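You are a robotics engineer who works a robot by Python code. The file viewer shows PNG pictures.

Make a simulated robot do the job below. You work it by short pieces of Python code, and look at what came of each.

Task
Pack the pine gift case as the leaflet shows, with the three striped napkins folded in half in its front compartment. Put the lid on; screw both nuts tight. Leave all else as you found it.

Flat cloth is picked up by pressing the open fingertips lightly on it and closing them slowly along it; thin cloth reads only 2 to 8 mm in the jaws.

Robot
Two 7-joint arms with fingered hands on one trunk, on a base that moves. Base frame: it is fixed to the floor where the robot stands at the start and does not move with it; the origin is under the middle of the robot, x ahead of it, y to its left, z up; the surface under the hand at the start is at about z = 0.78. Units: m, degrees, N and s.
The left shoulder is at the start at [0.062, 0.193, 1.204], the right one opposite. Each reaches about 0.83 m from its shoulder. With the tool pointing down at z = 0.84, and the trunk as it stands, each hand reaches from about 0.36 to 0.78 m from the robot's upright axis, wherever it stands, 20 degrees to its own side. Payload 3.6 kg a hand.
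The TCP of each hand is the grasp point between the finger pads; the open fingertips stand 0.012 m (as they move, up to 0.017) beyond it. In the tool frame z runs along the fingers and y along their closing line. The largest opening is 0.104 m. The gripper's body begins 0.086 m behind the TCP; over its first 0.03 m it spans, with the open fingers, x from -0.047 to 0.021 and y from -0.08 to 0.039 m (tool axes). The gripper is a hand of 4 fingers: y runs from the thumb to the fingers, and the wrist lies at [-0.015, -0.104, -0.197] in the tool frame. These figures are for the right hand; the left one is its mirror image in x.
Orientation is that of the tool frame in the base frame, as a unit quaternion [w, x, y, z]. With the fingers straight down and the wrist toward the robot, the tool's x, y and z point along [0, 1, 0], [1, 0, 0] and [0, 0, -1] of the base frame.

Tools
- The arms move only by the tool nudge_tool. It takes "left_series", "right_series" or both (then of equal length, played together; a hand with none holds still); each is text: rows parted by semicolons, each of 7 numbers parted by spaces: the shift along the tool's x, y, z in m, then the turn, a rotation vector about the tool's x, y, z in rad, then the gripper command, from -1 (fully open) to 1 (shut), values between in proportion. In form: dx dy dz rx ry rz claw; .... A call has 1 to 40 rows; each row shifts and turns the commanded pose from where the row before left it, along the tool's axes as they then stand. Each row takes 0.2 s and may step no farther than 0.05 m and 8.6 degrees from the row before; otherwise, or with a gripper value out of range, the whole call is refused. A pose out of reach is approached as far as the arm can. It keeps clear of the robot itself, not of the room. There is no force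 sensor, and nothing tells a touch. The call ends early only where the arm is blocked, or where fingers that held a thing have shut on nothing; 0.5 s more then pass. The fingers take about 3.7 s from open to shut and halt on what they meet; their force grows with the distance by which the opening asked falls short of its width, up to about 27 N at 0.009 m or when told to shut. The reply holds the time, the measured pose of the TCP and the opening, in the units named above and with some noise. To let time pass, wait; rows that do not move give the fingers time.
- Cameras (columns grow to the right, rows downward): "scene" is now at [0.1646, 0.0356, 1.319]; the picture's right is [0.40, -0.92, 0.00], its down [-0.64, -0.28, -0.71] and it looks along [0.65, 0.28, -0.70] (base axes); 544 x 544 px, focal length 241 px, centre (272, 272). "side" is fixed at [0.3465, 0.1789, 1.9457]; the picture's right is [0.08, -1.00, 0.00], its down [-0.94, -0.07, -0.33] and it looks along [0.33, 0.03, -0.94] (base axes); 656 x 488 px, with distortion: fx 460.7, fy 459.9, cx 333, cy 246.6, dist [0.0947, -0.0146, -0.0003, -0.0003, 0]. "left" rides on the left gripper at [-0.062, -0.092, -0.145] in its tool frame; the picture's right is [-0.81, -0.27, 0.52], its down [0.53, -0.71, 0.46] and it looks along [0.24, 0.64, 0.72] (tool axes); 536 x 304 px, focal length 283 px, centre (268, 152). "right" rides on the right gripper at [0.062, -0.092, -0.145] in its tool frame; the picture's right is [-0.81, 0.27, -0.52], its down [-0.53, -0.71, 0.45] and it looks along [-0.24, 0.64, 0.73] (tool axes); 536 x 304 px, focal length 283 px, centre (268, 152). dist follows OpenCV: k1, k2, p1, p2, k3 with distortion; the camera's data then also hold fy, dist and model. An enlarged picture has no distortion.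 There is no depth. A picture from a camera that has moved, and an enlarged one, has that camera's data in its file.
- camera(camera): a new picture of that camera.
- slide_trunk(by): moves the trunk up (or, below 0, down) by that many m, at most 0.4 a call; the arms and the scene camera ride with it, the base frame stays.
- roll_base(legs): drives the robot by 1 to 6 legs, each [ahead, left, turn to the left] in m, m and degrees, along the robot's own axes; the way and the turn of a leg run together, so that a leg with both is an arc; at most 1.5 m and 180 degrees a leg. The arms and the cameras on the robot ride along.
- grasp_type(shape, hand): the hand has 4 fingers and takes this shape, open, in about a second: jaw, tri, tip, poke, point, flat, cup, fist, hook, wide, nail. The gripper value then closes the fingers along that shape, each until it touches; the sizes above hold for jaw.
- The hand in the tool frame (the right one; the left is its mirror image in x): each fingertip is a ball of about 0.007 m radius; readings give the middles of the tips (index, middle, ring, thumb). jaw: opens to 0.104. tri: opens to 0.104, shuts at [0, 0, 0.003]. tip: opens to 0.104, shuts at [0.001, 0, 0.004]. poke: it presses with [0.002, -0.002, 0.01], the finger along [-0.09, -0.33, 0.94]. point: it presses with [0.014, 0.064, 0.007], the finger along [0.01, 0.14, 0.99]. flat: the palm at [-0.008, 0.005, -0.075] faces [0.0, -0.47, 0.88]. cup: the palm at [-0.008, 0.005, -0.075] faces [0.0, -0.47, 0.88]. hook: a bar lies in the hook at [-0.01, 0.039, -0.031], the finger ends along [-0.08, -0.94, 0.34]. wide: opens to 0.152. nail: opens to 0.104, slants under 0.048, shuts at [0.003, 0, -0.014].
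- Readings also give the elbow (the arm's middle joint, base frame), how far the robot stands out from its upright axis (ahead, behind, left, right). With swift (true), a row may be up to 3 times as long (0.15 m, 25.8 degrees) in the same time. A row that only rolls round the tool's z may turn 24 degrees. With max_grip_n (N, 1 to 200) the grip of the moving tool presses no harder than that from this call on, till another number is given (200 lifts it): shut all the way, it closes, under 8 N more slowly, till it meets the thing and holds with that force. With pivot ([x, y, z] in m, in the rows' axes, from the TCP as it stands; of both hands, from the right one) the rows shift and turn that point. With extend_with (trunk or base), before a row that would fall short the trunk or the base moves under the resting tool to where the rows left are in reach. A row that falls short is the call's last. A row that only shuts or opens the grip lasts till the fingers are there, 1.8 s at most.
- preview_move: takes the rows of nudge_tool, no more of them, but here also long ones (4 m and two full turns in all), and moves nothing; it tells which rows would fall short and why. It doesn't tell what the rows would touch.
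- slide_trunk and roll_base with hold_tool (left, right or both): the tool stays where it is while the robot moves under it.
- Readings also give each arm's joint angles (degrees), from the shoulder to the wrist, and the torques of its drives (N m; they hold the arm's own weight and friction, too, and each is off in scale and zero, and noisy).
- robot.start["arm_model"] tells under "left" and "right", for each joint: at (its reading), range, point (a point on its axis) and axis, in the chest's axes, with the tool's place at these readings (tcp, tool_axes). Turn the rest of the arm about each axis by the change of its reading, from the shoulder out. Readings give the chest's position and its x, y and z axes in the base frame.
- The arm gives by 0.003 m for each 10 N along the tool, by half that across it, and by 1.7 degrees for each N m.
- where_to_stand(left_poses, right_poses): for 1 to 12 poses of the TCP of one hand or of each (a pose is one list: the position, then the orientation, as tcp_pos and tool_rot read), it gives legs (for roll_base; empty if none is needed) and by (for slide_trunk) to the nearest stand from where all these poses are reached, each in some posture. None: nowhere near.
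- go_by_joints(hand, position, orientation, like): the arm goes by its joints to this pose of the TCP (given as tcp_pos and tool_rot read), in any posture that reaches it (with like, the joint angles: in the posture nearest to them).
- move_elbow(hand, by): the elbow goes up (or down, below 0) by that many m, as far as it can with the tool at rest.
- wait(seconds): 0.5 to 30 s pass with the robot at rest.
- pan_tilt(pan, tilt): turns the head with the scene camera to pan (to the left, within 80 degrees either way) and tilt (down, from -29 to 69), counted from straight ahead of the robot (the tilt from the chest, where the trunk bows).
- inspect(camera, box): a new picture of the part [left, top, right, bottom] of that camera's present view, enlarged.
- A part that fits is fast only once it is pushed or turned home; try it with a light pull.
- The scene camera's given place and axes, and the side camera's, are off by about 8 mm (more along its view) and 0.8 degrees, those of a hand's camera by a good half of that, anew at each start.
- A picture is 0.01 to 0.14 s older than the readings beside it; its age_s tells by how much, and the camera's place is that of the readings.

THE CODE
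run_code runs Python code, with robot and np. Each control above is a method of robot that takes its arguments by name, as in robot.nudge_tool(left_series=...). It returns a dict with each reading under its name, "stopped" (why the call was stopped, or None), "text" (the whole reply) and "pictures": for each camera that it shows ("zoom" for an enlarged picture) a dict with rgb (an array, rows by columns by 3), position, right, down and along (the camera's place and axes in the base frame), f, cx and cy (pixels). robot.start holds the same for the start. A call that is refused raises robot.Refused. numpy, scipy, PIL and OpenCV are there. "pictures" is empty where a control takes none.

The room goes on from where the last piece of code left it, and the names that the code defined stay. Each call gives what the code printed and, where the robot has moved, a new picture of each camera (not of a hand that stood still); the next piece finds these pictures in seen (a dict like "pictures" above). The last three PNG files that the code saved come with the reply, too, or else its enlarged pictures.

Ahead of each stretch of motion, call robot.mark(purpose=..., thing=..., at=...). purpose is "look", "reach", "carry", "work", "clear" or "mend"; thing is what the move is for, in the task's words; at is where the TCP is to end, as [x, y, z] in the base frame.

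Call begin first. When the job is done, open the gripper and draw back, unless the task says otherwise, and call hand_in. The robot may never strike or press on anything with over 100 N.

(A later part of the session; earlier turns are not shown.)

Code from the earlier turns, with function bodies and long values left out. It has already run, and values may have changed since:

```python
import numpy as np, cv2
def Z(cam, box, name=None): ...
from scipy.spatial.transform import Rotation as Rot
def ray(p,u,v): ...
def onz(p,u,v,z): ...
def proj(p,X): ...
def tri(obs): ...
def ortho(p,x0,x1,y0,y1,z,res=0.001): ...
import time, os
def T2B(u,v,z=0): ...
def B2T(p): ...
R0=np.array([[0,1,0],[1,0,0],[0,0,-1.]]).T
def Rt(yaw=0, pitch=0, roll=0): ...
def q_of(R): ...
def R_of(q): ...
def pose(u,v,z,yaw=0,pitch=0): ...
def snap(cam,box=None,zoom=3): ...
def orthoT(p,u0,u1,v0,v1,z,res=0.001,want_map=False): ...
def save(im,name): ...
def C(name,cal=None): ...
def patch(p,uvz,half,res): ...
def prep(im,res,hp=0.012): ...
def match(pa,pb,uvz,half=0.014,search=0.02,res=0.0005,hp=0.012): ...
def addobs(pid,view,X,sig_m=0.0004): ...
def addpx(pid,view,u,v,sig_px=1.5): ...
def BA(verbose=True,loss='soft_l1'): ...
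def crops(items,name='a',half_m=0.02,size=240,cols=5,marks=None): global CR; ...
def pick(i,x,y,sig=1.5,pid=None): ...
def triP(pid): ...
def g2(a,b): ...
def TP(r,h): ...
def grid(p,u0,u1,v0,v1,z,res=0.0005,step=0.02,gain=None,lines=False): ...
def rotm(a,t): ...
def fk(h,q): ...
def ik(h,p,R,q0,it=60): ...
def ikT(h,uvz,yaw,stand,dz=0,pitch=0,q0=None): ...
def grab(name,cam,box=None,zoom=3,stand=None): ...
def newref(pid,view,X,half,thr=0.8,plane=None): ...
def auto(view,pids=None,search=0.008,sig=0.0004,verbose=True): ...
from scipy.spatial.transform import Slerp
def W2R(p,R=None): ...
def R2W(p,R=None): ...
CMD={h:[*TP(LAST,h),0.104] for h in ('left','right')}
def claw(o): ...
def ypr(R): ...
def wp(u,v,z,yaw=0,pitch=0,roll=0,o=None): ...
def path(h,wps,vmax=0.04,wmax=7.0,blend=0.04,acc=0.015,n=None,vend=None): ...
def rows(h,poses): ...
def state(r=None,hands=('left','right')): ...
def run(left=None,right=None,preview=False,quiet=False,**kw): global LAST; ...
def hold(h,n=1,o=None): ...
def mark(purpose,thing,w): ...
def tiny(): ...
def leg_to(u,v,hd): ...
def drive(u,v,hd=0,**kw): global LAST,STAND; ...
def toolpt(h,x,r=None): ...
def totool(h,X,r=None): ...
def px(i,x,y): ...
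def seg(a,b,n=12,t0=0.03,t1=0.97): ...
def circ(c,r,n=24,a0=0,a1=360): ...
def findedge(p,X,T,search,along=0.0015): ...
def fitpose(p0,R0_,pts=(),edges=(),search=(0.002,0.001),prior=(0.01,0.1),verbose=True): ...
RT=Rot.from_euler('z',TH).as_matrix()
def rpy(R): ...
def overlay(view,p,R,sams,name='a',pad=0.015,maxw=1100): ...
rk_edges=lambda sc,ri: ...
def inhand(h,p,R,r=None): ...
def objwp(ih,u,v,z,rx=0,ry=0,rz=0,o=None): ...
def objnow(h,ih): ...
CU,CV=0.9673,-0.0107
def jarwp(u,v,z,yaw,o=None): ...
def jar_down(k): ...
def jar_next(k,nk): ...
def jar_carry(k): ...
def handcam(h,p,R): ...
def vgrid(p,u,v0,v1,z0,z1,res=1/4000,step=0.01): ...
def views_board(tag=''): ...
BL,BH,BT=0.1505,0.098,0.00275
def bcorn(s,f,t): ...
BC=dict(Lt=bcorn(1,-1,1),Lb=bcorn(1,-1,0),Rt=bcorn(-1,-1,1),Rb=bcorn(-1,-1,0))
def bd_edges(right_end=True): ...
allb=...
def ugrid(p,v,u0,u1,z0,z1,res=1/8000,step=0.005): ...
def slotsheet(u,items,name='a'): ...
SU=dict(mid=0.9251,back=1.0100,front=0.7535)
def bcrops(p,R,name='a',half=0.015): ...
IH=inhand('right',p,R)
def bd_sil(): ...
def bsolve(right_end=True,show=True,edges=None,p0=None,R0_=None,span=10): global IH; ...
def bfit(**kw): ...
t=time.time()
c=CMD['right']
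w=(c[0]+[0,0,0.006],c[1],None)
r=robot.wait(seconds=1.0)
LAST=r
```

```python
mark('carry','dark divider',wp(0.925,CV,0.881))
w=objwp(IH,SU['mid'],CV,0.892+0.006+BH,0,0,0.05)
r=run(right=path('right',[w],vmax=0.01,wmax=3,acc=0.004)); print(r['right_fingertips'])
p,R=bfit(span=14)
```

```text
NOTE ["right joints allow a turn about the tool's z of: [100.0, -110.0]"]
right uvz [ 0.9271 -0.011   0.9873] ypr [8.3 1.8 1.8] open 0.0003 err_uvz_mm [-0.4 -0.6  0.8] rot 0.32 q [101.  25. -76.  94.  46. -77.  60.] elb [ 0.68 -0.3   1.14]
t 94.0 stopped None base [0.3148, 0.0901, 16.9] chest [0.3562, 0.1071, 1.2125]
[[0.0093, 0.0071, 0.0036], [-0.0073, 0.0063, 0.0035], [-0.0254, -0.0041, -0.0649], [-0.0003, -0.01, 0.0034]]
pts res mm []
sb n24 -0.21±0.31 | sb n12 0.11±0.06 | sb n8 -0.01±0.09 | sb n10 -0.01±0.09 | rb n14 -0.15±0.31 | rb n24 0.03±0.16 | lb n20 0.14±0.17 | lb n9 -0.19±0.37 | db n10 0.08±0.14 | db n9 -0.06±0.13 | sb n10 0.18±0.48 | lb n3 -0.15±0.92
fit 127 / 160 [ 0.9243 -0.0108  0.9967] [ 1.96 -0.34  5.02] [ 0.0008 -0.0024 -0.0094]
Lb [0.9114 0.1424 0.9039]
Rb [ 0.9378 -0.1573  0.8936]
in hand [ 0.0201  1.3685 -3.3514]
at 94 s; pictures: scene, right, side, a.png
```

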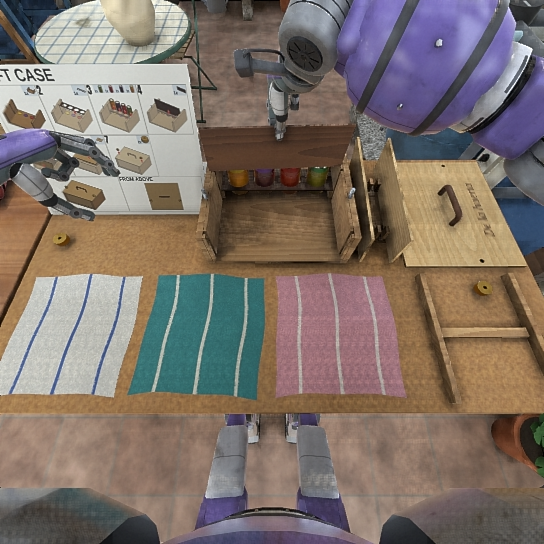

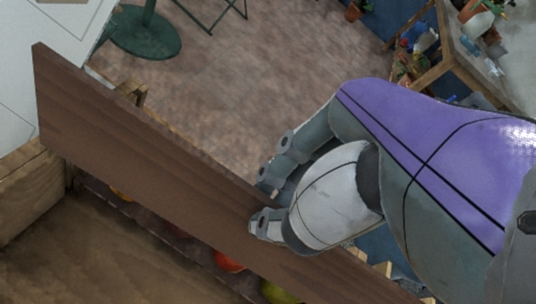

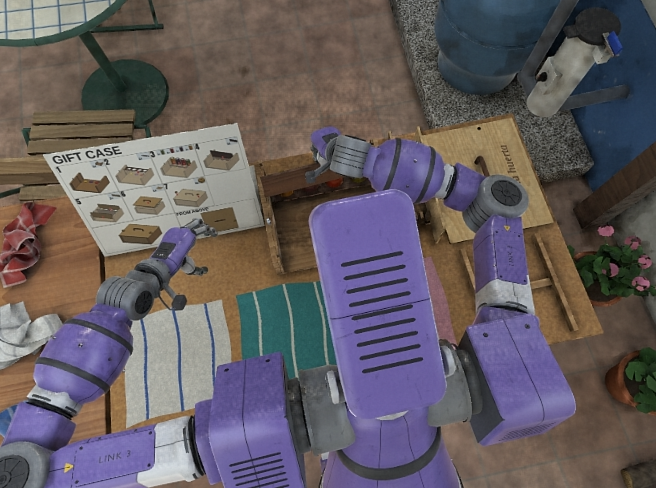

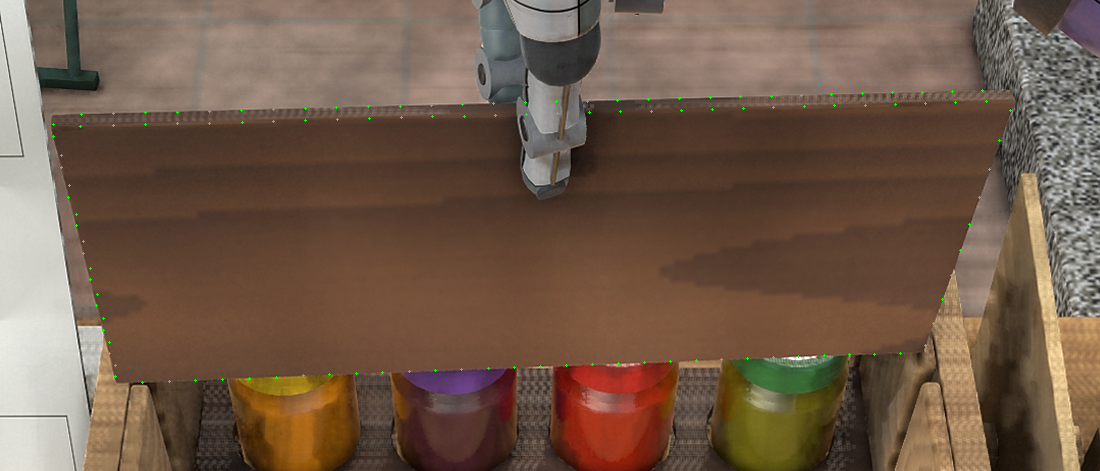

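```python
print(Rt(0,0,30)[:,2], Rt(0,0,-30)[:,2], B2T(Rt(0,0,-30)[:,2]))
LROLL=-30 if B2T(Rt(0,0,-30)[:,2])[1]<0 else 30
ZB=0.892+0.009+BH   # board top while hovering
wr=wp(0.9272,-0.0115,ZB-0.0097,2,1.4,0)
wl=wp(0.925,0.122,ZB+0.022,0,0,LROLL,o=0.05)
pl=path('left',[wp(0.87,0.16,ZB+0.035,-4,3,LROLL*0.9,o=0.05),wl],acc=0.012,vmax=0.035)
pr=path('right',[wr],vmax=0.004,wmax=2,acc=0.003)
r=run(left=pl,right=pr,preview=True)
```

```text
[-0.142   0.4794 -0.866 ] [ 0.142  -0.4794 -0.866 ] [ 0.    -0.5   -0.866]
9 rows; every row is in reach
left fingertips at the last pose, as now bent (base frame): [[0.892, 0.381, 1.023], [0.887, 0.396, 1.014], [0.831, 0.425, 1.058], [0.813, 0.366, 1.019]]
right fingertips at the last pose, as now bent (base frame): [[0.895, 0.262, 0.986], [0.9, 0.246, 0.986], [0.894, 0.226, 1.055], [0.882, 0.248, 0.987]]
at 94 s; pictures: scene, side
```

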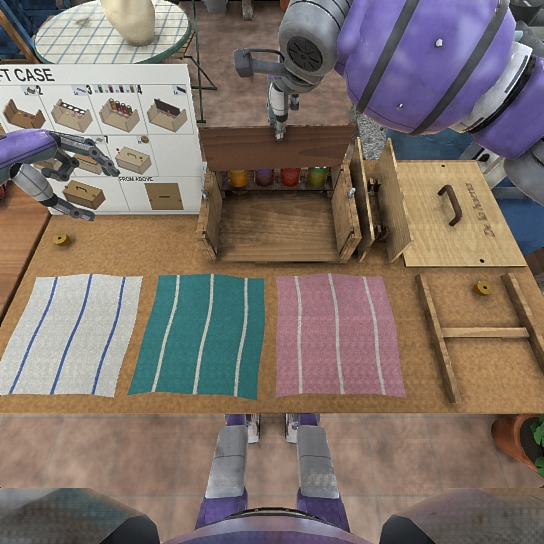

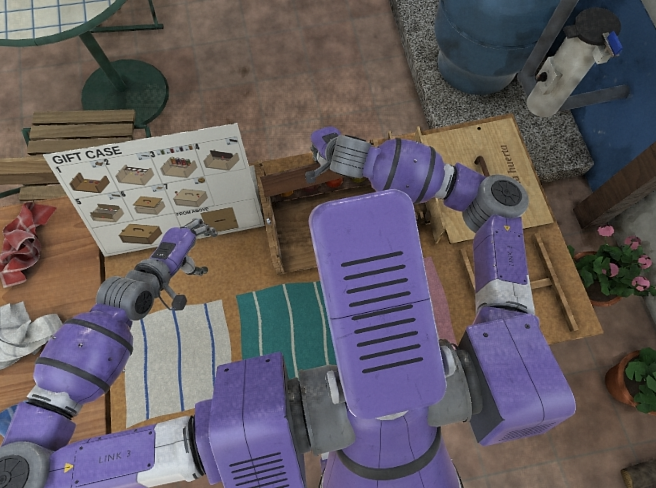

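```python
mark('mend','dark divider',wp(0.925,0.112,ZB-0.014))
r=run(left=pl,right=pr); print(r['left_fingertips'],r['right_fingertips'])
def E2(): return [e for e in bd_edges() if e[0]!='lb']
p,R=bfit(span=14,edges=E2())
```

```text
NOTE ["left joints allow a turn about the tool's z of: [110.0, -130.0]", "right joints allow a turn about the tool's z of: [100.0, -110.0]"]
left uvz [0.9244 0.1221 1.0216] ypr [ -0.2  -0.  -29.7] open 0.0493 err_uvz_mm [-0.6  0.1  0.6] rot 0.36 q [ 88.  48. -56.  99.  65. -60.  56.] elb [0.6  0.41 1.12]
right uvz [ 0.9266 -0.0116  0.9894] ypr [ 2.   1.6 -0. ] open 0.0003 err_uvz_mm [-0.6 -0.1  0.1] rot 0.16 q [102.  23. -76.  93.  43. -83.  65.] elb [ 0.68 -0.28  1.14]
t 96.3 stopped None base [0.3148, 0.0901, 16.9] chest [0.3562, 0.1071, 1.2129]
[[-0.0083, 0.0318, 0.0035], [0.0085, 0.032, 0.0033], [0.0246, -0.0069, -0.0549], [0.0003, -0.0333, 0.0028]] [[0.0093, 0.0071, 0.0036], [-0.0073, 0.0063, 0.0035], [-0.0254, -0.0041, -0.0649], [-0.0003, -0.01, 0.0034]]
pts res mm []
sb n24 -0.04±0.24 | sb n12 -0.05±0.38 | sb n8 0.13±0.45 | sb n10 -0.13±0.22 | rb n14 -0.05±0.08 | rb n23 0.01±0.14 | db n10 0.13±0.07 | db n10 0.11±0.38 | sb n10 0.09±0.30
fit 111 / 122 [ 0.9238 -0.0114  0.9988] [ 0.28 -0.19 -1.13] [ 0.0003 -0.0025 -0.0094]
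Lb [0.9271 0.1395 0.9015]
Rb [ 0.9211 -0.1614  0.9   ]
in hand [ 0.201   1.3713 -3.1312]
at 96 s; pictures: scene, right, left, side, a.png
```

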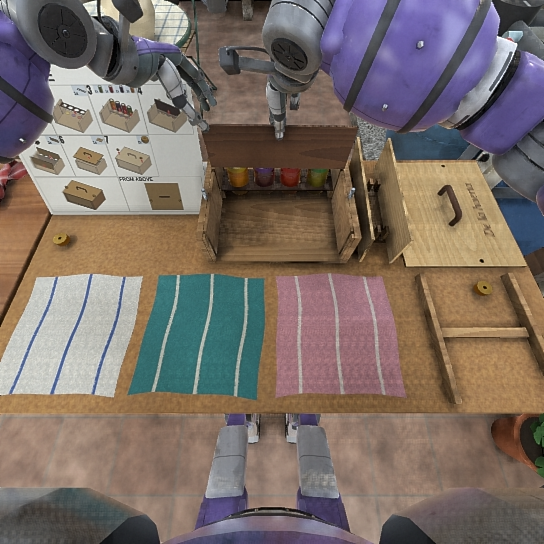

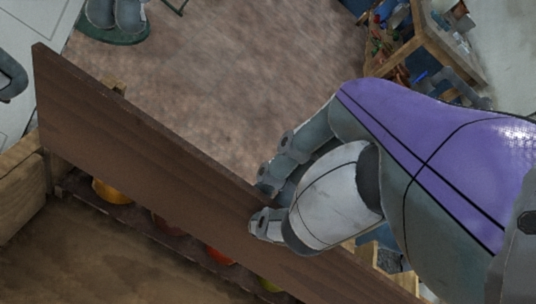

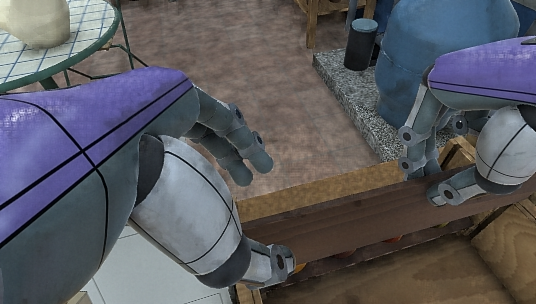

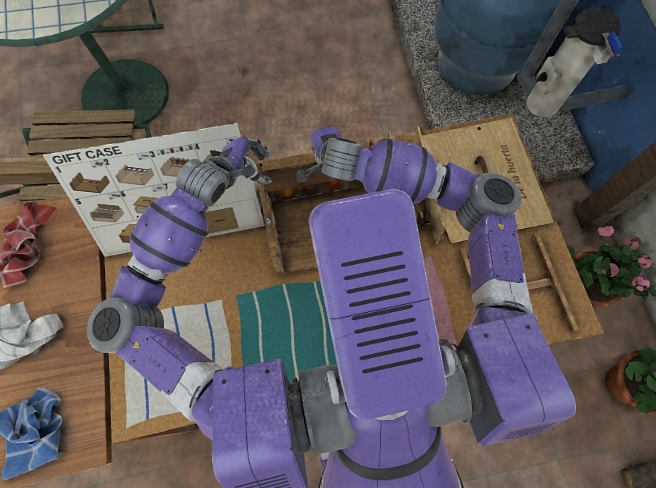

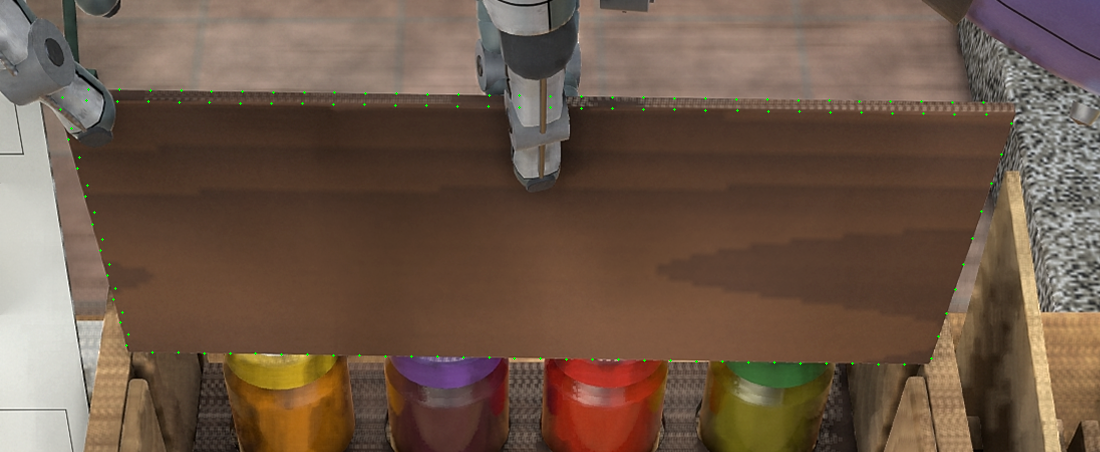

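```python
mark('carry','dark divider',wp(0.925,CV,0.881))
w=objwp(IH,SU['mid']+0.0003,CV,0.892+0.002+BH,0,0,0.05)
r=run(right=path('right',[w],vmax=0.005,wmax=1,acc=0.004)); print(r['right_fingertips'])
p,R=bfit(span=8,edges=E2())
```

```text
NOTE ["right joints allow a turn about the tool's z of: [100.0, -110.0]"]
right uvz [ 0.9277 -0.0108  0.9832] ypr [ 3.   1.6 -0. ] open 0.001 err_uvz_mm [-0.4  0.1  0.6] rot 0.35 q [101.  23. -77.  92.  43. -81.  64.] elb [ 0.68 -0.28  1.14]
t 97.3 stopped None base [0.3148, 0.0901, 16.9] chest [0.3561, 0.1072, 1.2129]
[[0.0093, 0.0071, 0.0036], [-0.0073, 0.0063, 0.0035], [-0.0254, -0.0041, -0.0649], [0.001, -0.01, 0.0028]]
pts res mm []
sb n24 -0.07±0.35 | sb n12 0.02±0.24 | sb n8 -0.04±0.09 | sb n10 -0.22±0.30 | rb n14 0.02±0.06 | rb n23 0.08±0.10 | db n10 0.00±0.07 | db n9 0.07±0.17 | sb n10 0.21±0.44
fit 112 / 122 [ 0.9255 -0.0107  0.9926] [ 0.68 -0.4  -1.37] [ 0.0003 -0.002  -0.0095]
Lb [0.9298 0.1409 0.8964]
Rb [ 0.9226 -0.16    0.8929]
in hand [ 0.5803  1.1525 -4.4209]
at 97 s; pictures: scene, right, side, a.png
```

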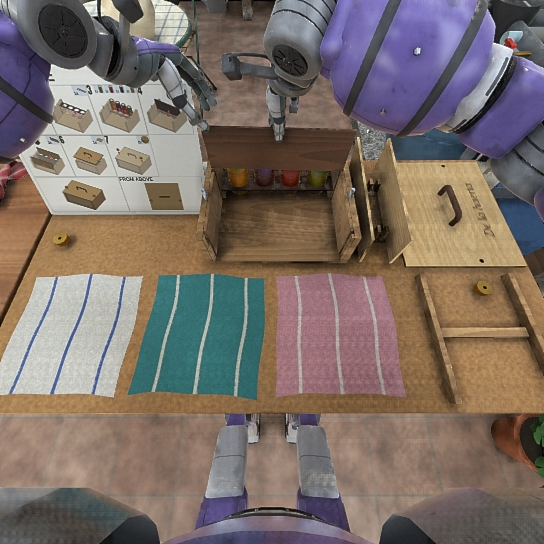

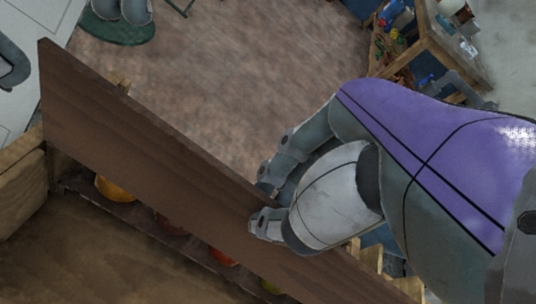

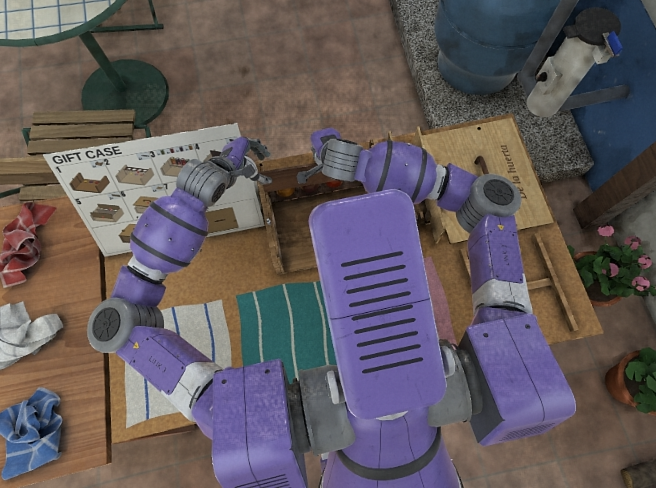

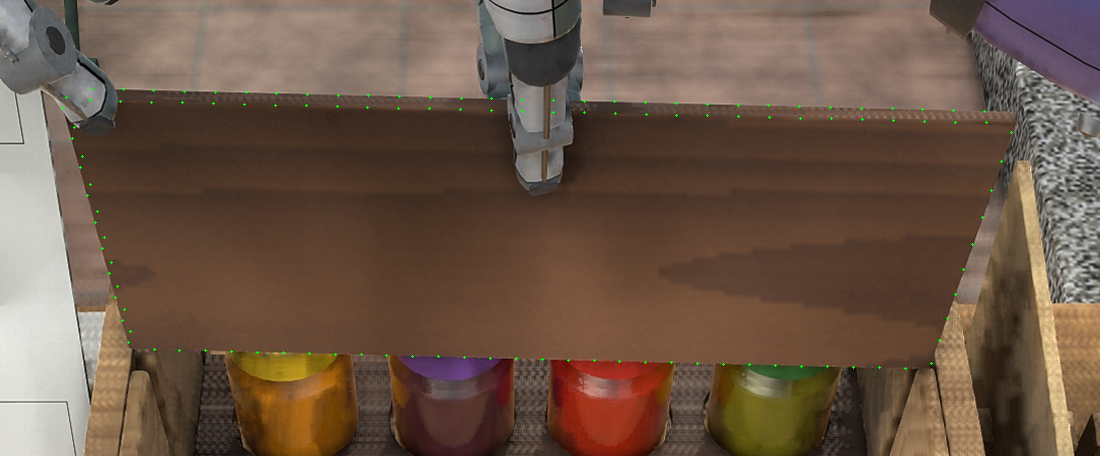

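```python
mark('reach','dark divider',wp(0.927,0.112,0.982))
ZB=0.892+0.0045+BH
wr=wp(0.9273,-0.0112,ZB-0.0097,2.5,1.4,0)
wl=wp(0.9272,0.110,ZB-0.0125,0,1.4,LROLL,o=0.03)
pl=path('left',[wl],acc=0.01,vmax=0.015); pr=path('right',[wr],vmax=0.004,wmax=2,acc=0.003)
r=run(left=pl+[(wl[0],wl[1],0.0)]*2,right=pr,max_grip_n=8); print(r['left_fingertips'],r['right_fingertips'])
def E3():
    return [('sb',seg(bcorn(1,-1,0),bcorn(-1,-1,0),24)),('sb',seg(bcorn(1,1,1),bcorn(-1,1,1),12,0.16,0.42)),('sb',seg(bcorn(1,1,1),bcorn(-1,1,1),8,0.6,0.98)),('sb',seg(bcorn(1,-1,1),bcorn(1,-1,0),10,0.3,0.97)),('sb',seg(bcorn(-1,-1,1),bcorn(-1,-1,0),10)),
       ('rb',seg(bcorn(1,1,1),bcorn(-1,1,1),14,0.16,0.42)),('rb',seg(bcorn(1,-1,0),bcorn(-1,-1,0),24,0.02,0.7)),('rb',seg(bcorn(1,-1,1),bcorn(1,-1,0),8,0.5,0.97)),
       ('lb',seg(bcorn(1,-1,0),bcorn(-1,-1,0),24,0.1,0.98)),('lb',seg(bcorn(1,1,1),bcorn(-1,1,1),12,0.16,0.42))]
def bfit(**kw):
    grab('sb','scene',[190,70,380,230],6); grab('rb','right',None,3); grab('lb','left',[230,100,536,304],3); grab('db','side',[245,140,355,222],6)
    return bsolve(**kw)
p,R=bfit(span=8,edges=E3()); overlay('lb',p,R,allb,'b',pad=0.03)
```

```text
NOTE ["left joints allow a turn about the tool's z of: [110.0, -130.0]", "right joints allow a turn about the tool's z of: [100.0, -110.0]"]
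left uvz [0.9273 0.1102 0.9829] ypr [ -0.2   1.4 -30.1] open 0.0025 err_uvz_mm [0.1 0.2 0.9] rot 0.22 q [ 84.  46. -58.  99.  60. -55.  57.] elb [0.6 0.4 1.1]
right uvz [ 0.9266 -0.0112  0.9856] ypr [ 2.6  1.6 -0. ] open 0.0015 err_uvz_mm [-0.7 -0.   0.8] rot 0.21 q [102.  23. -76.  93.  43. -82.  65.] elb [ 0.68 -0.28  1.14]
t 100.6 stopped None base [0.3148, 0.0901, 16.9] chest [0.3561, 0.1071, 1.2129]
[[-0.0095, 0.0068, 0.0039], [0.0085, 0.0067, 0.0039], [0.0247, -0.0067, -0.0624], [0.0001, -0.0107, 0.0034]] [[0.0093, 0.0071, 0.0036], [-0.0073, 0.0063, 0.0035], [-0.0254, -0.0041, -0.0649], [0.001, -0.01, 0.0028]]
pts res mm []
sb n24 -0.05±0.40 | sb n12 0.11±0.04 | sb n7 0.04±0.06 | sb n10 -0.39±0.07 | sb n9 0.23±0.11 | rb n14 -0.15±0.03 | rb n24 -0.08±0.10 | rb n8 0.12±0.08 | lb n24 0.18±0.17 | lb n11 0.18±0.02
fit 132 / 146 [ 0.9251 -0.0108  0.9947] [ 0.74  0.79 -0.43] [ 0.0005 -0.0013 -0.0092]
Lb [0.9249 0.1409 0.8987]
Rb [ 0.9226 -0.1601  0.8948]
in hand [ 0.6679  2.3443 -3.0652]
at 101 s; pictures: scene, left, side, a.png, b.png
```

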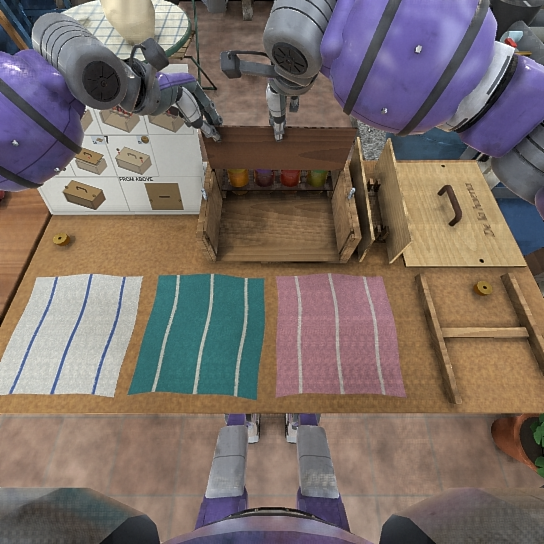

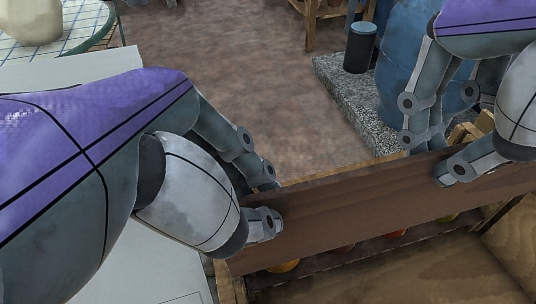

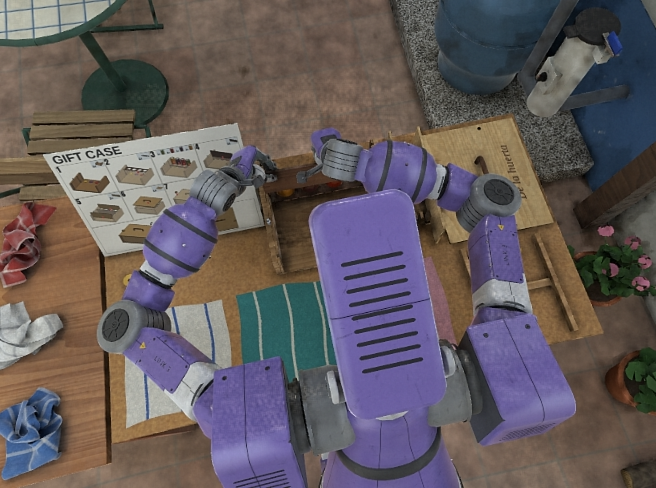

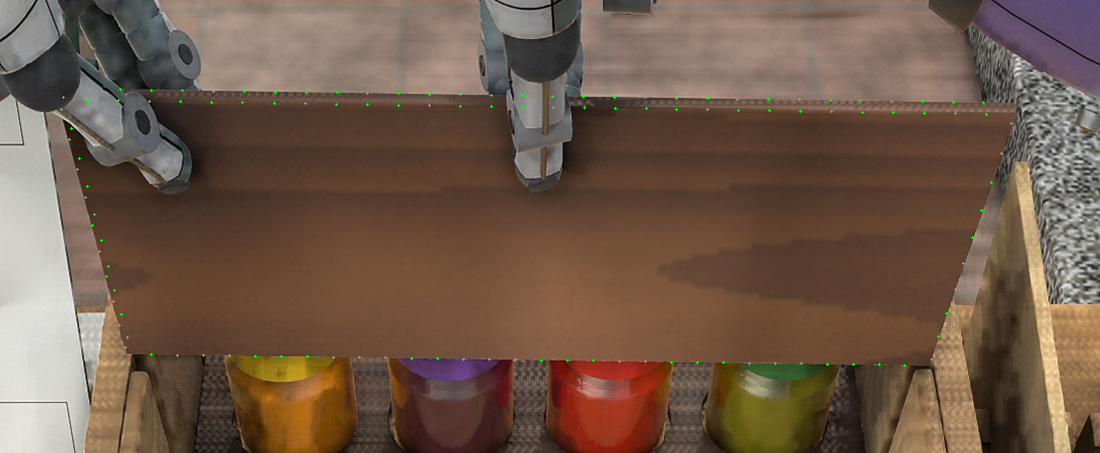

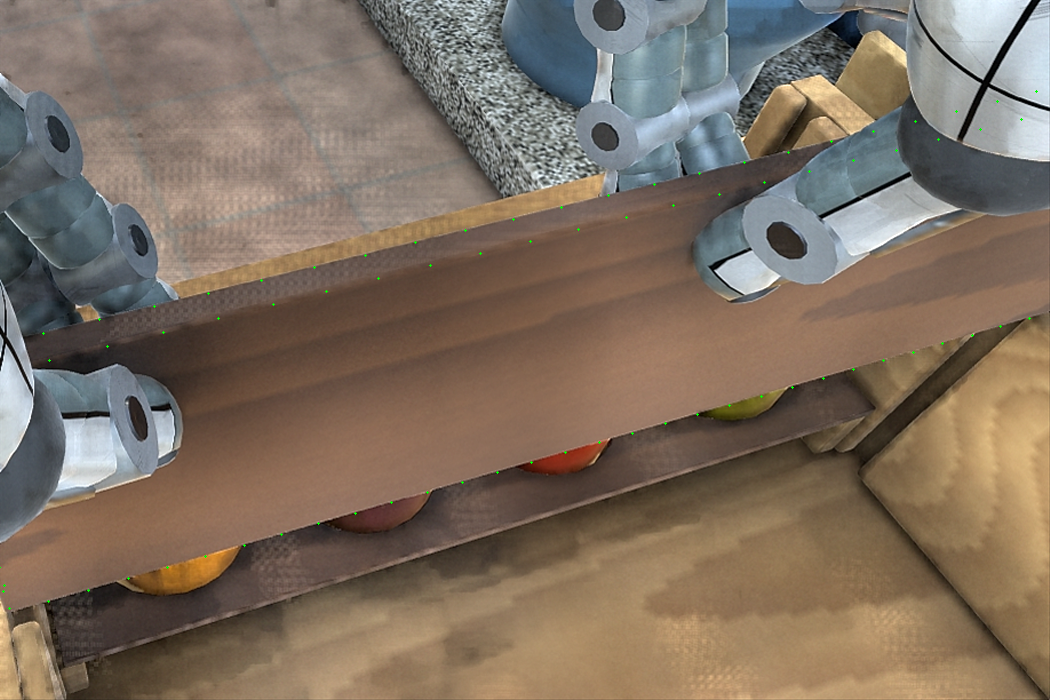

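```python
BL,BT=0.1502,0.0026
def both_wp(p,R,u,v,z,rx=0,ry=0,rz=0.05):
    """rigid move of both hands that takes the board (p,R) to the given pose"""
    Rn=RT@Rot.from_euler('xyz',[rx,ry,rz],degrees=True).as_matrix(); Q=Rn@R.T; pn=T2B(u,v,z); out={}
    for h in ('left','right'):
        tp,tR=R2W(CMD[h][0],CMD[h][1]); out[h]=(*W2R(pn+Q@(tp-p),Q@tR),None)
    return out
def lin(h,w,n):
    p0,R0_,o=CMD[h]; sl=Slerp([0,1],Rot.from_matrix([R0_,w[1]]))
    return [(p0+(w[0]-p0)*t,sl(t).as_matrix(),o if w[2] is None else w[2]) for t in np.linspace(0,1,n+1)[1:]]
def down(ps,dz,n): return [(ps[-1][0]+[0,0,-dz*t],ps[-1][1],ps[-1][2]) for t in np.linspace(0,1,n+1)[1:]]
mark('carry','dark divider',wp(0.925,CV,0.881))
W=both_wp(p,R,SU['mid']-0.0001,CV,0.892+0.002+BH)
S={h:lin(h,W[h],2) for h in W}; S={h:S[h]+down(S[h],0.012,4) for h in S}
r=run(**S); print(r['left_fingertips'],r['right_fingertips'])
p,R=bfit(span=4,edges=E3())
```

```text
NOTE ["left joints allow a turn about the tool's z of: [110.0, -140.0]", "right joints allow a turn about the tool's z of: [100.0, -110.0]"]
left uvz [0.9267 0.1107 0.9667] ypr [  0.6   2.2 -30.6] open 0.0025 err_uvz_mm [0.4 0.7 1. ] rot 0.2 q [ 81.  46. -58.  99.  57. -52.  58.] elb [0.59 0.4  1.09]
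right uvz [ 0.9268 -0.011   0.9703] ypr [ 3.2  2.  -0.5] open 0.0015 err_uvz_mm [-0.6  0.2  0.2] rot 0.32 q [100.  23. -77.  93.  41. -80.  65.] elb [ 0.68 -0.29  1.13]
t 102.3 stopped None base [0.3148, 0.0901, 16.9] chest [0.3561, 0.1072, 1.2129]
[[-0.0095, 0.0068, 0.0039], [0.0085, 0.0067, 0.0039], [0.0252, -0.0052, -0.0659], [0.0001, -0.0107, 0.0034]] [[0.0093, 0.0071, 0.0036], [-0.0073, 0.0063, 0.0035], [-0.0254, -0.0041, -0.0649], [0.001, -0.01, 0.0028]]
pts res mm []
sb n24 -0.08±0.11 | sb n12 -0.08±0.04 | sb n8 0.05±0.14 | sb n9 -0.62±0.22 | sb n9 0.46±0.32 | rb n14 -0.06±0.02 | rb n24 -0.07±0.13 | rb n8 0.11±0.67 | lb n24 0.19±0.14 | lb n12 0.23±0.04
fit 127 / 146 [ 0.9247 -0.0107  0.9799] [0.46 0.01 0.04] [ 0.0003 -0.0017 -0.0096]
Lb [0.9246 0.1406 0.8831]
Rb [ 0.9248 -0.1604  0.8806]
in hand [ 0.8723  2.0843 -3.0991]
at 102 s; pictures: scene, right, left, side, a.png
```

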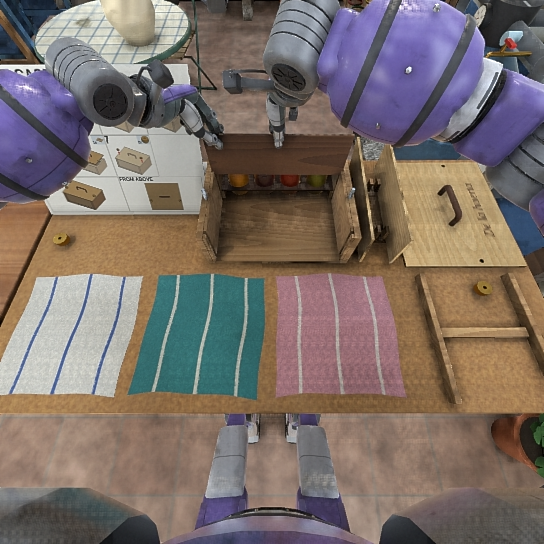

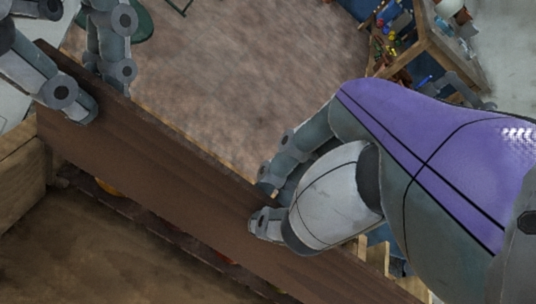

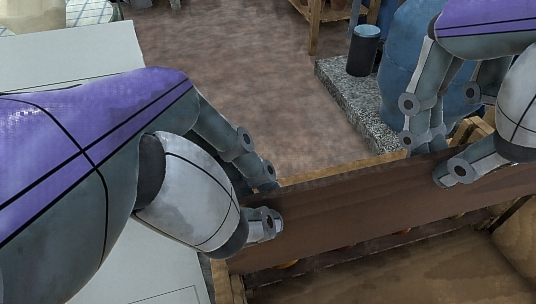

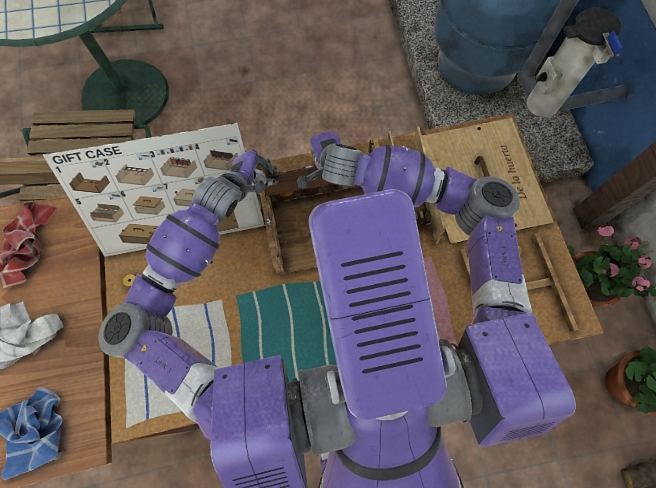

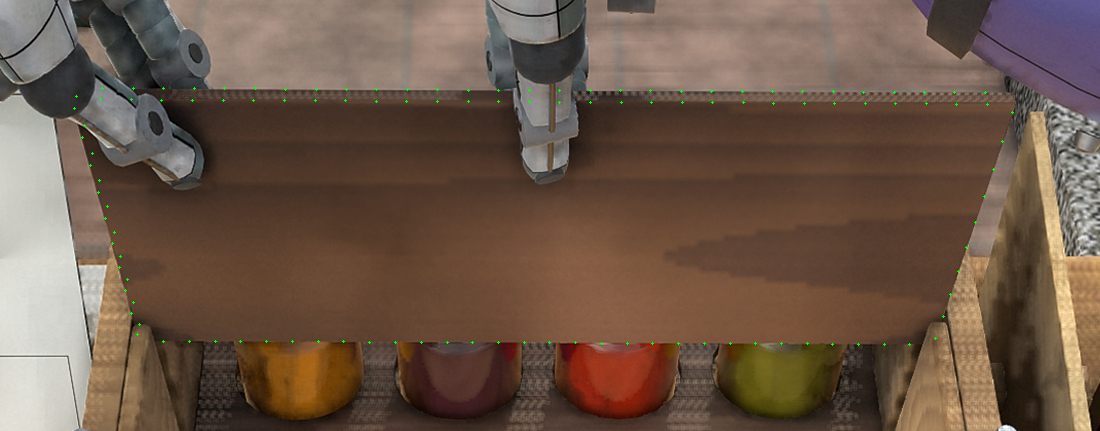

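```python
BL=0.1507
mark('carry','dark divider',wp(0.925,CV,0.881))
r=run(left=hold('left',1,0.028),right=hold('right',1),quiet=True)
c=CMD['right']; wr=(c[0]+T2B(0,0,0)+[0,0,0.8805-c[0][2]],c[1],None)
pr=path('right',[wr],vmax=0.012,acc=0.006,vend=0.004)
pl=path('left',[wp(0.925,0.125,1.005,0,1,LROLL,o=0.028),wp(0.76,0.28,1.0,-20,15,-15,o=0.028)],vmax=0.03,acc=0.012,blend=0.025)
print(len(pl),len(pr))
r=run(left=pl,right=pr); print(r['right_fingertips'])
grab('lb','left',[250,0,500,200],4); grab('sb','scene',[190,110,380,230],6)
p,R=objnow('right',IH); print(B2T(p),rpy(R))
overlay('lb',p,R,allb,'a',pad=0.04); overlay('sb',p,R,allb,'b',pad=0.03)
```

```text
NOTE ["left joints allow a turn about the tool's z of: [110.0, -140.0]", "right joints allow a turn about the tool's z of: [100.0, -110.0]"]
11 9
NOTE ["left joints allow a turn about the tool's z of: [0.0, 0.0]", "right joints allow a turn about the tool's z of: [90.0, -100.0]"]
left uvz [0.7599 0.2806 1.0011] ypr [-19.8  15.2 -14.8] open 0.0275 err_uvz_mm [-0.1  0.6  1.1] rot 0.37 q [ 67.  98. -57. 126.  96. -21.   7.] elb [0.39 0.51 1.23]
right uvz [ 0.927  -0.0112  0.8812] ypr [ 3.2  2.  -0.5] open 0.0008 err_uvz_mm [-0.4 -0.1  0.7] rot 0.32 q [ 92.  22. -82.  88.  33. -72.  68.] elb [ 0.67 -0.28  1.09]
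t 106.6 stopped None base [0.3148, 0.0901, 16.9] chest [0.3558, 0.1071, 1.2135]
[[0.0089, 0.0081, 0.0036], [-0.0073, 0.0063, 0.0035], [-0.0254, -0.0041, -0.0649], [0.0001, -0.0102, 0.0029]]
[ 0.9249 -0.0109  0.8908] [0.46 0.01 0.04]
at 107 s; pictures: scene, right, left, side, a.png, b.png
```

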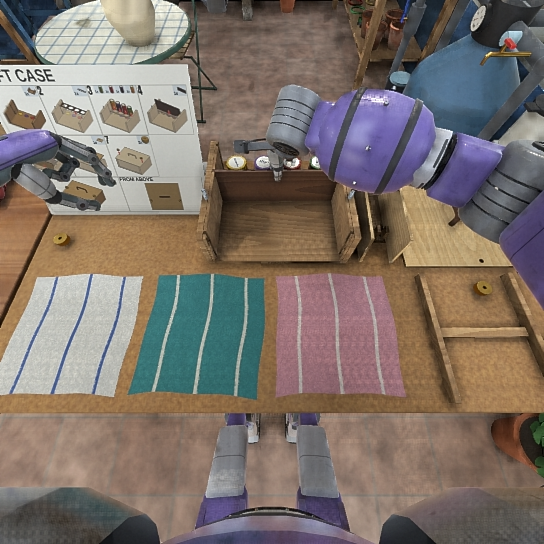

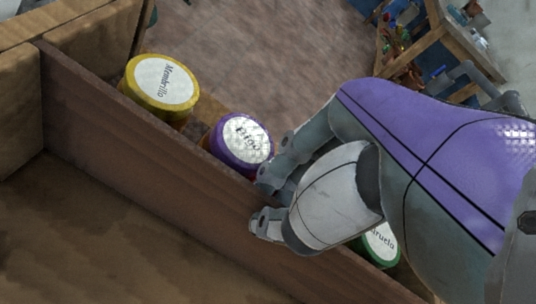

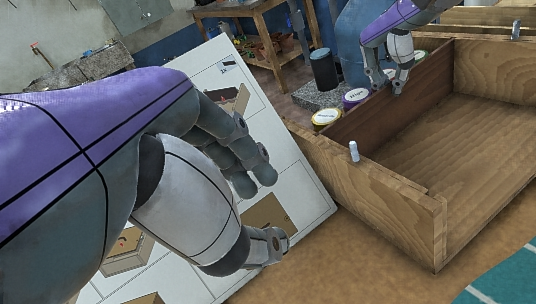

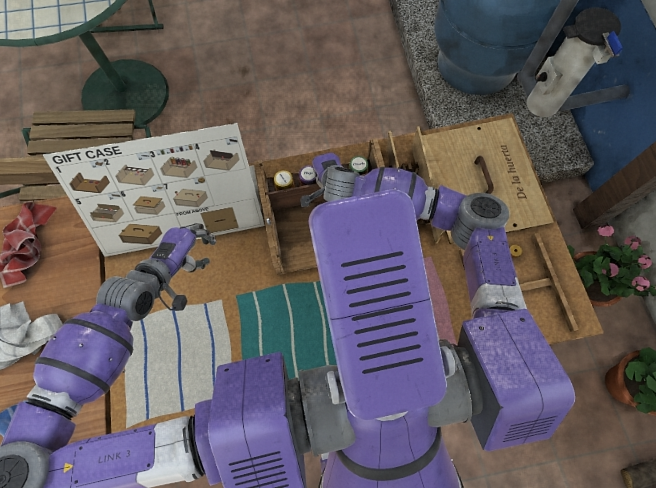

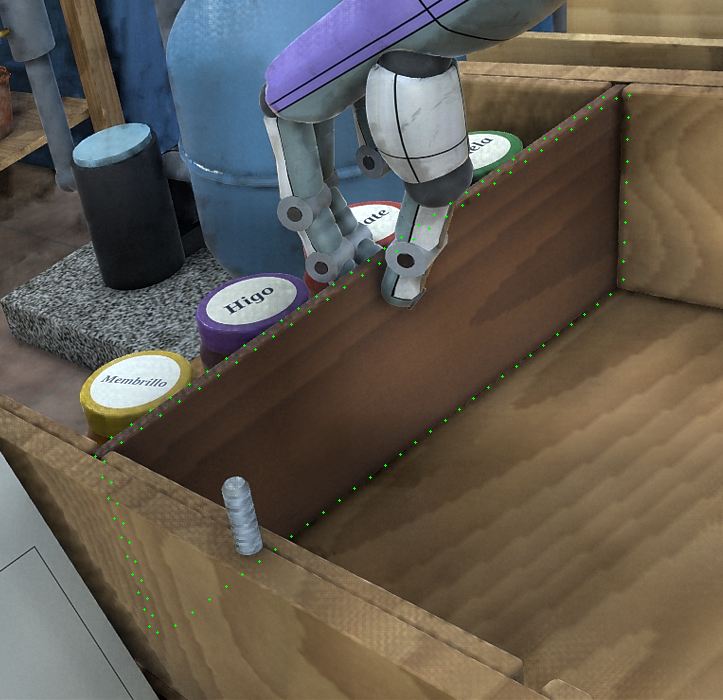

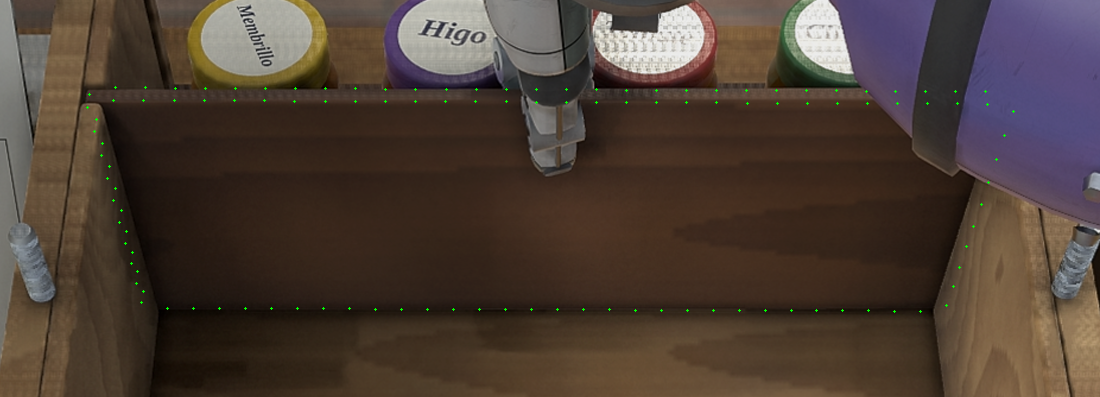

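```python
mark('work','dark divider',wp(0.927,-0.011,0.877))
def vz(h,dz,n=1,o=None):
    c=CMD[h]; return lin(h,(c[0]+[0,0,dz],c[1],o),n)
def topz(view,u,vs=(0.10,0.06,-0.06,-0.12),z0=0.891,s=0.006):
    out=[]
    for v in vs:
        e=findedge(C(view),T2B(u+BT,v,z0),RT[:,1],s,along=0.003)
        if e is None: out.append(None); continue
        o,d=ray(C(view),*e[0]); t=(u+BT-B2T(o)[0])/B2T(d)[0]; out.append(round((o+d*t)[2],4))
    return out
print(LAST['right_joint torques'])
r=run(right=vz('right',-0.0045,3)); print(r['right_fingertips'],r['right_joint torques'])
grab('rb','right',[0,0,268,200],3); a=vgrid(C('rb'),0.9225,0.05,0.15,0.87,0.91,1/5000,0.005)
r=run(right=vz('right',0.008,4)); print(r['right_fingertips'],r['right_joint torques'])
grab('rb','right',[0,0,268,200],3); b=vgrid(C('rb'),0.9225,0.05,0.15,0.87,0.91,1/5000,0.005)
save(np.hstack([a,b]),'a')
```

```text
[15.46, -1.0, 5.99, 2.64, -0.51, 0.1, 0.06]
NOTE ["right joints allow a turn about the tool's z of: [90.0, -100.0]"]
right uvz [ 0.9277 -0.0111  0.8801] ypr [ 3.2  2.2 -0.5] open 0.001 err_uvz_mm [0.3 0.  4.1] rot 0.28 q [ 92.  22. -82.  87.  33. -72.  68.] elb [ 0.67 -0.28  1.09]
t 107.5 stopped None base [0.3148, 0.0901, 16.9] chest [0.3553, 0.1069, 1.2136]
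[[0.0089, 0.0081, 0.0036], [-0.008, 0.0058, 0.0029], [-0.0254, -0.0041, -0.0649], [0.0001, -0.0102, 0.0029]] [11.74, -1.22, 4.19, 1.49, -0.11, 0.08, 0.05]
NOTE ["right joints allow a turn about the tool's z of: [90.0, -100.0]"]
right uvz [ 0.9268 -0.0113  0.884 ] ypr [ 3.2  2.  -0.6] open 0.0015 err_uvz_mm [-0.6 -0.1  0. ] rot 0.31 q [ 92.  22. -81.  88.  33. -72.  68.] elb [ 0.67 -0.28  1.09]
t 108.5 stopped None base [0.3148, 0.0901, 16.9] chest [0.3559, 0.1071, 1.2134]
[[0.0089, 0.0081, 0.0036], [-0.007, 0.0061, 0.0039], [-0.0254, -0.0041, -0.0649], [0.0001, -0.0102, 0.0029]] [16.09, -0.8, 6.52, 2.64, -0.67, 0.24, 0.08]
at 109 s; pictures: scene, side, a.png
```

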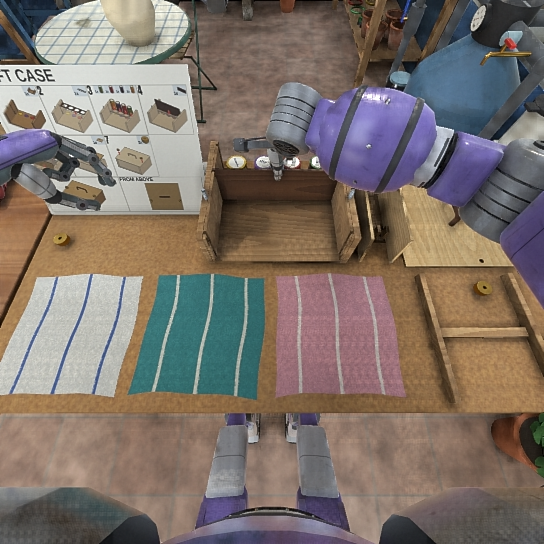

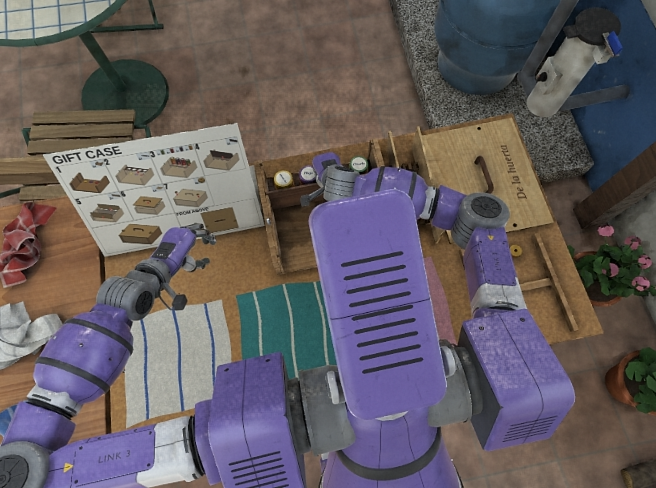

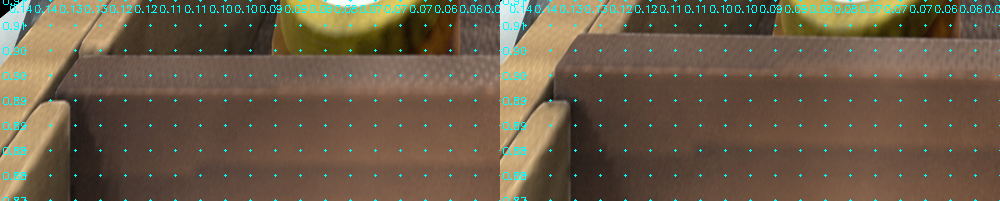

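```python
mark('clear','dark divider',wp(0.927,-0.011,0.94))
ps=vz('right',-0.0055,2); ps+= [(ps[-1][0],ps[-1][1],0.014)]
r=run(right=ps,quiet=True)
r=run(right=path('right',[wp(0.925,-0.015,0.945,5,o=0.014)],vmax=0.03,acc=0.012))
r=robot.grasp_type(shape='jaw',hand='right'); LAST=r; CMD['right'][2]=0.104
BA_=(0.891,-0.2130); BC_=(0.8878,-0.2846)
mark('reach','back wall board',wp(*BC_,0.878))
w=wp(BC_[0]+0.000,BC_[1],0.915,87.35,o=0.018)
ps=path('right',[wp(0.895,-0.24,0.955,78,o=0.018),w],vmax=0.035,acc=0.012,blend=0.04)
r=run(right=ps); print(r['right_fingertips'])
grab('right9','right',None,2); grab('scene10','scene',[325,125,425,275],6); grab('scene11','scene',[190,130,375,270],6)
save(np.hstack([grid(C(v),0.72,1.06,-0.31,-0.19,0.8885,1/2500,step=0.02) for v in ('side1','scene10','right9')]),'a')
```

```text
NOTE ["right joints allow a turn about the tool's z of: [90.0, -110.0]"]
NOTE ["right joints allow a turn about the tool's z of: [100.0, -110.0]"]
right uvz [ 0.9241 -0.0154  0.9458] ypr [ 5.1  0.1 -0.1] open 0.014 err_uvz_mm [-0.9 -0.4  0.8] rot 0.16 q [ 98.  24. -78.  92.  42. -77.  63.] elb [ 0.68 -0.29  1.12]
t 111.3 stopped None base [0.3148, 0.0901, 16.9] chest [0.356, 0.1072, 1.2129]
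NOTE ["right joints allow a turn about the tool's z of: [250.0, -40.0]"]
right uvz [ 0.8879 -0.2845  0.9153] ypr [87.6  0.1 -0.1] open 0.017 err_uvz_mm [0.1 0.1 0.3] rot 0.34 q [ 93.  47. -66.  58. 110. -82. -83.] elb [ 0.61 -0.4   1.13]
t 116.1 stopped None base [0.3148, 0.0901, 16.9] chest [0.3558, 0.1071, 1.2132]
[[0.0058, 0.0156, 0.0043], [-0.0122, 0.0159, 0.0042], [-0.0271, 0.0167, 0.0001], [-0.0003, -0.0176, 0.0033]]
at 116 s; pictures: scene, right, side, a.png
```

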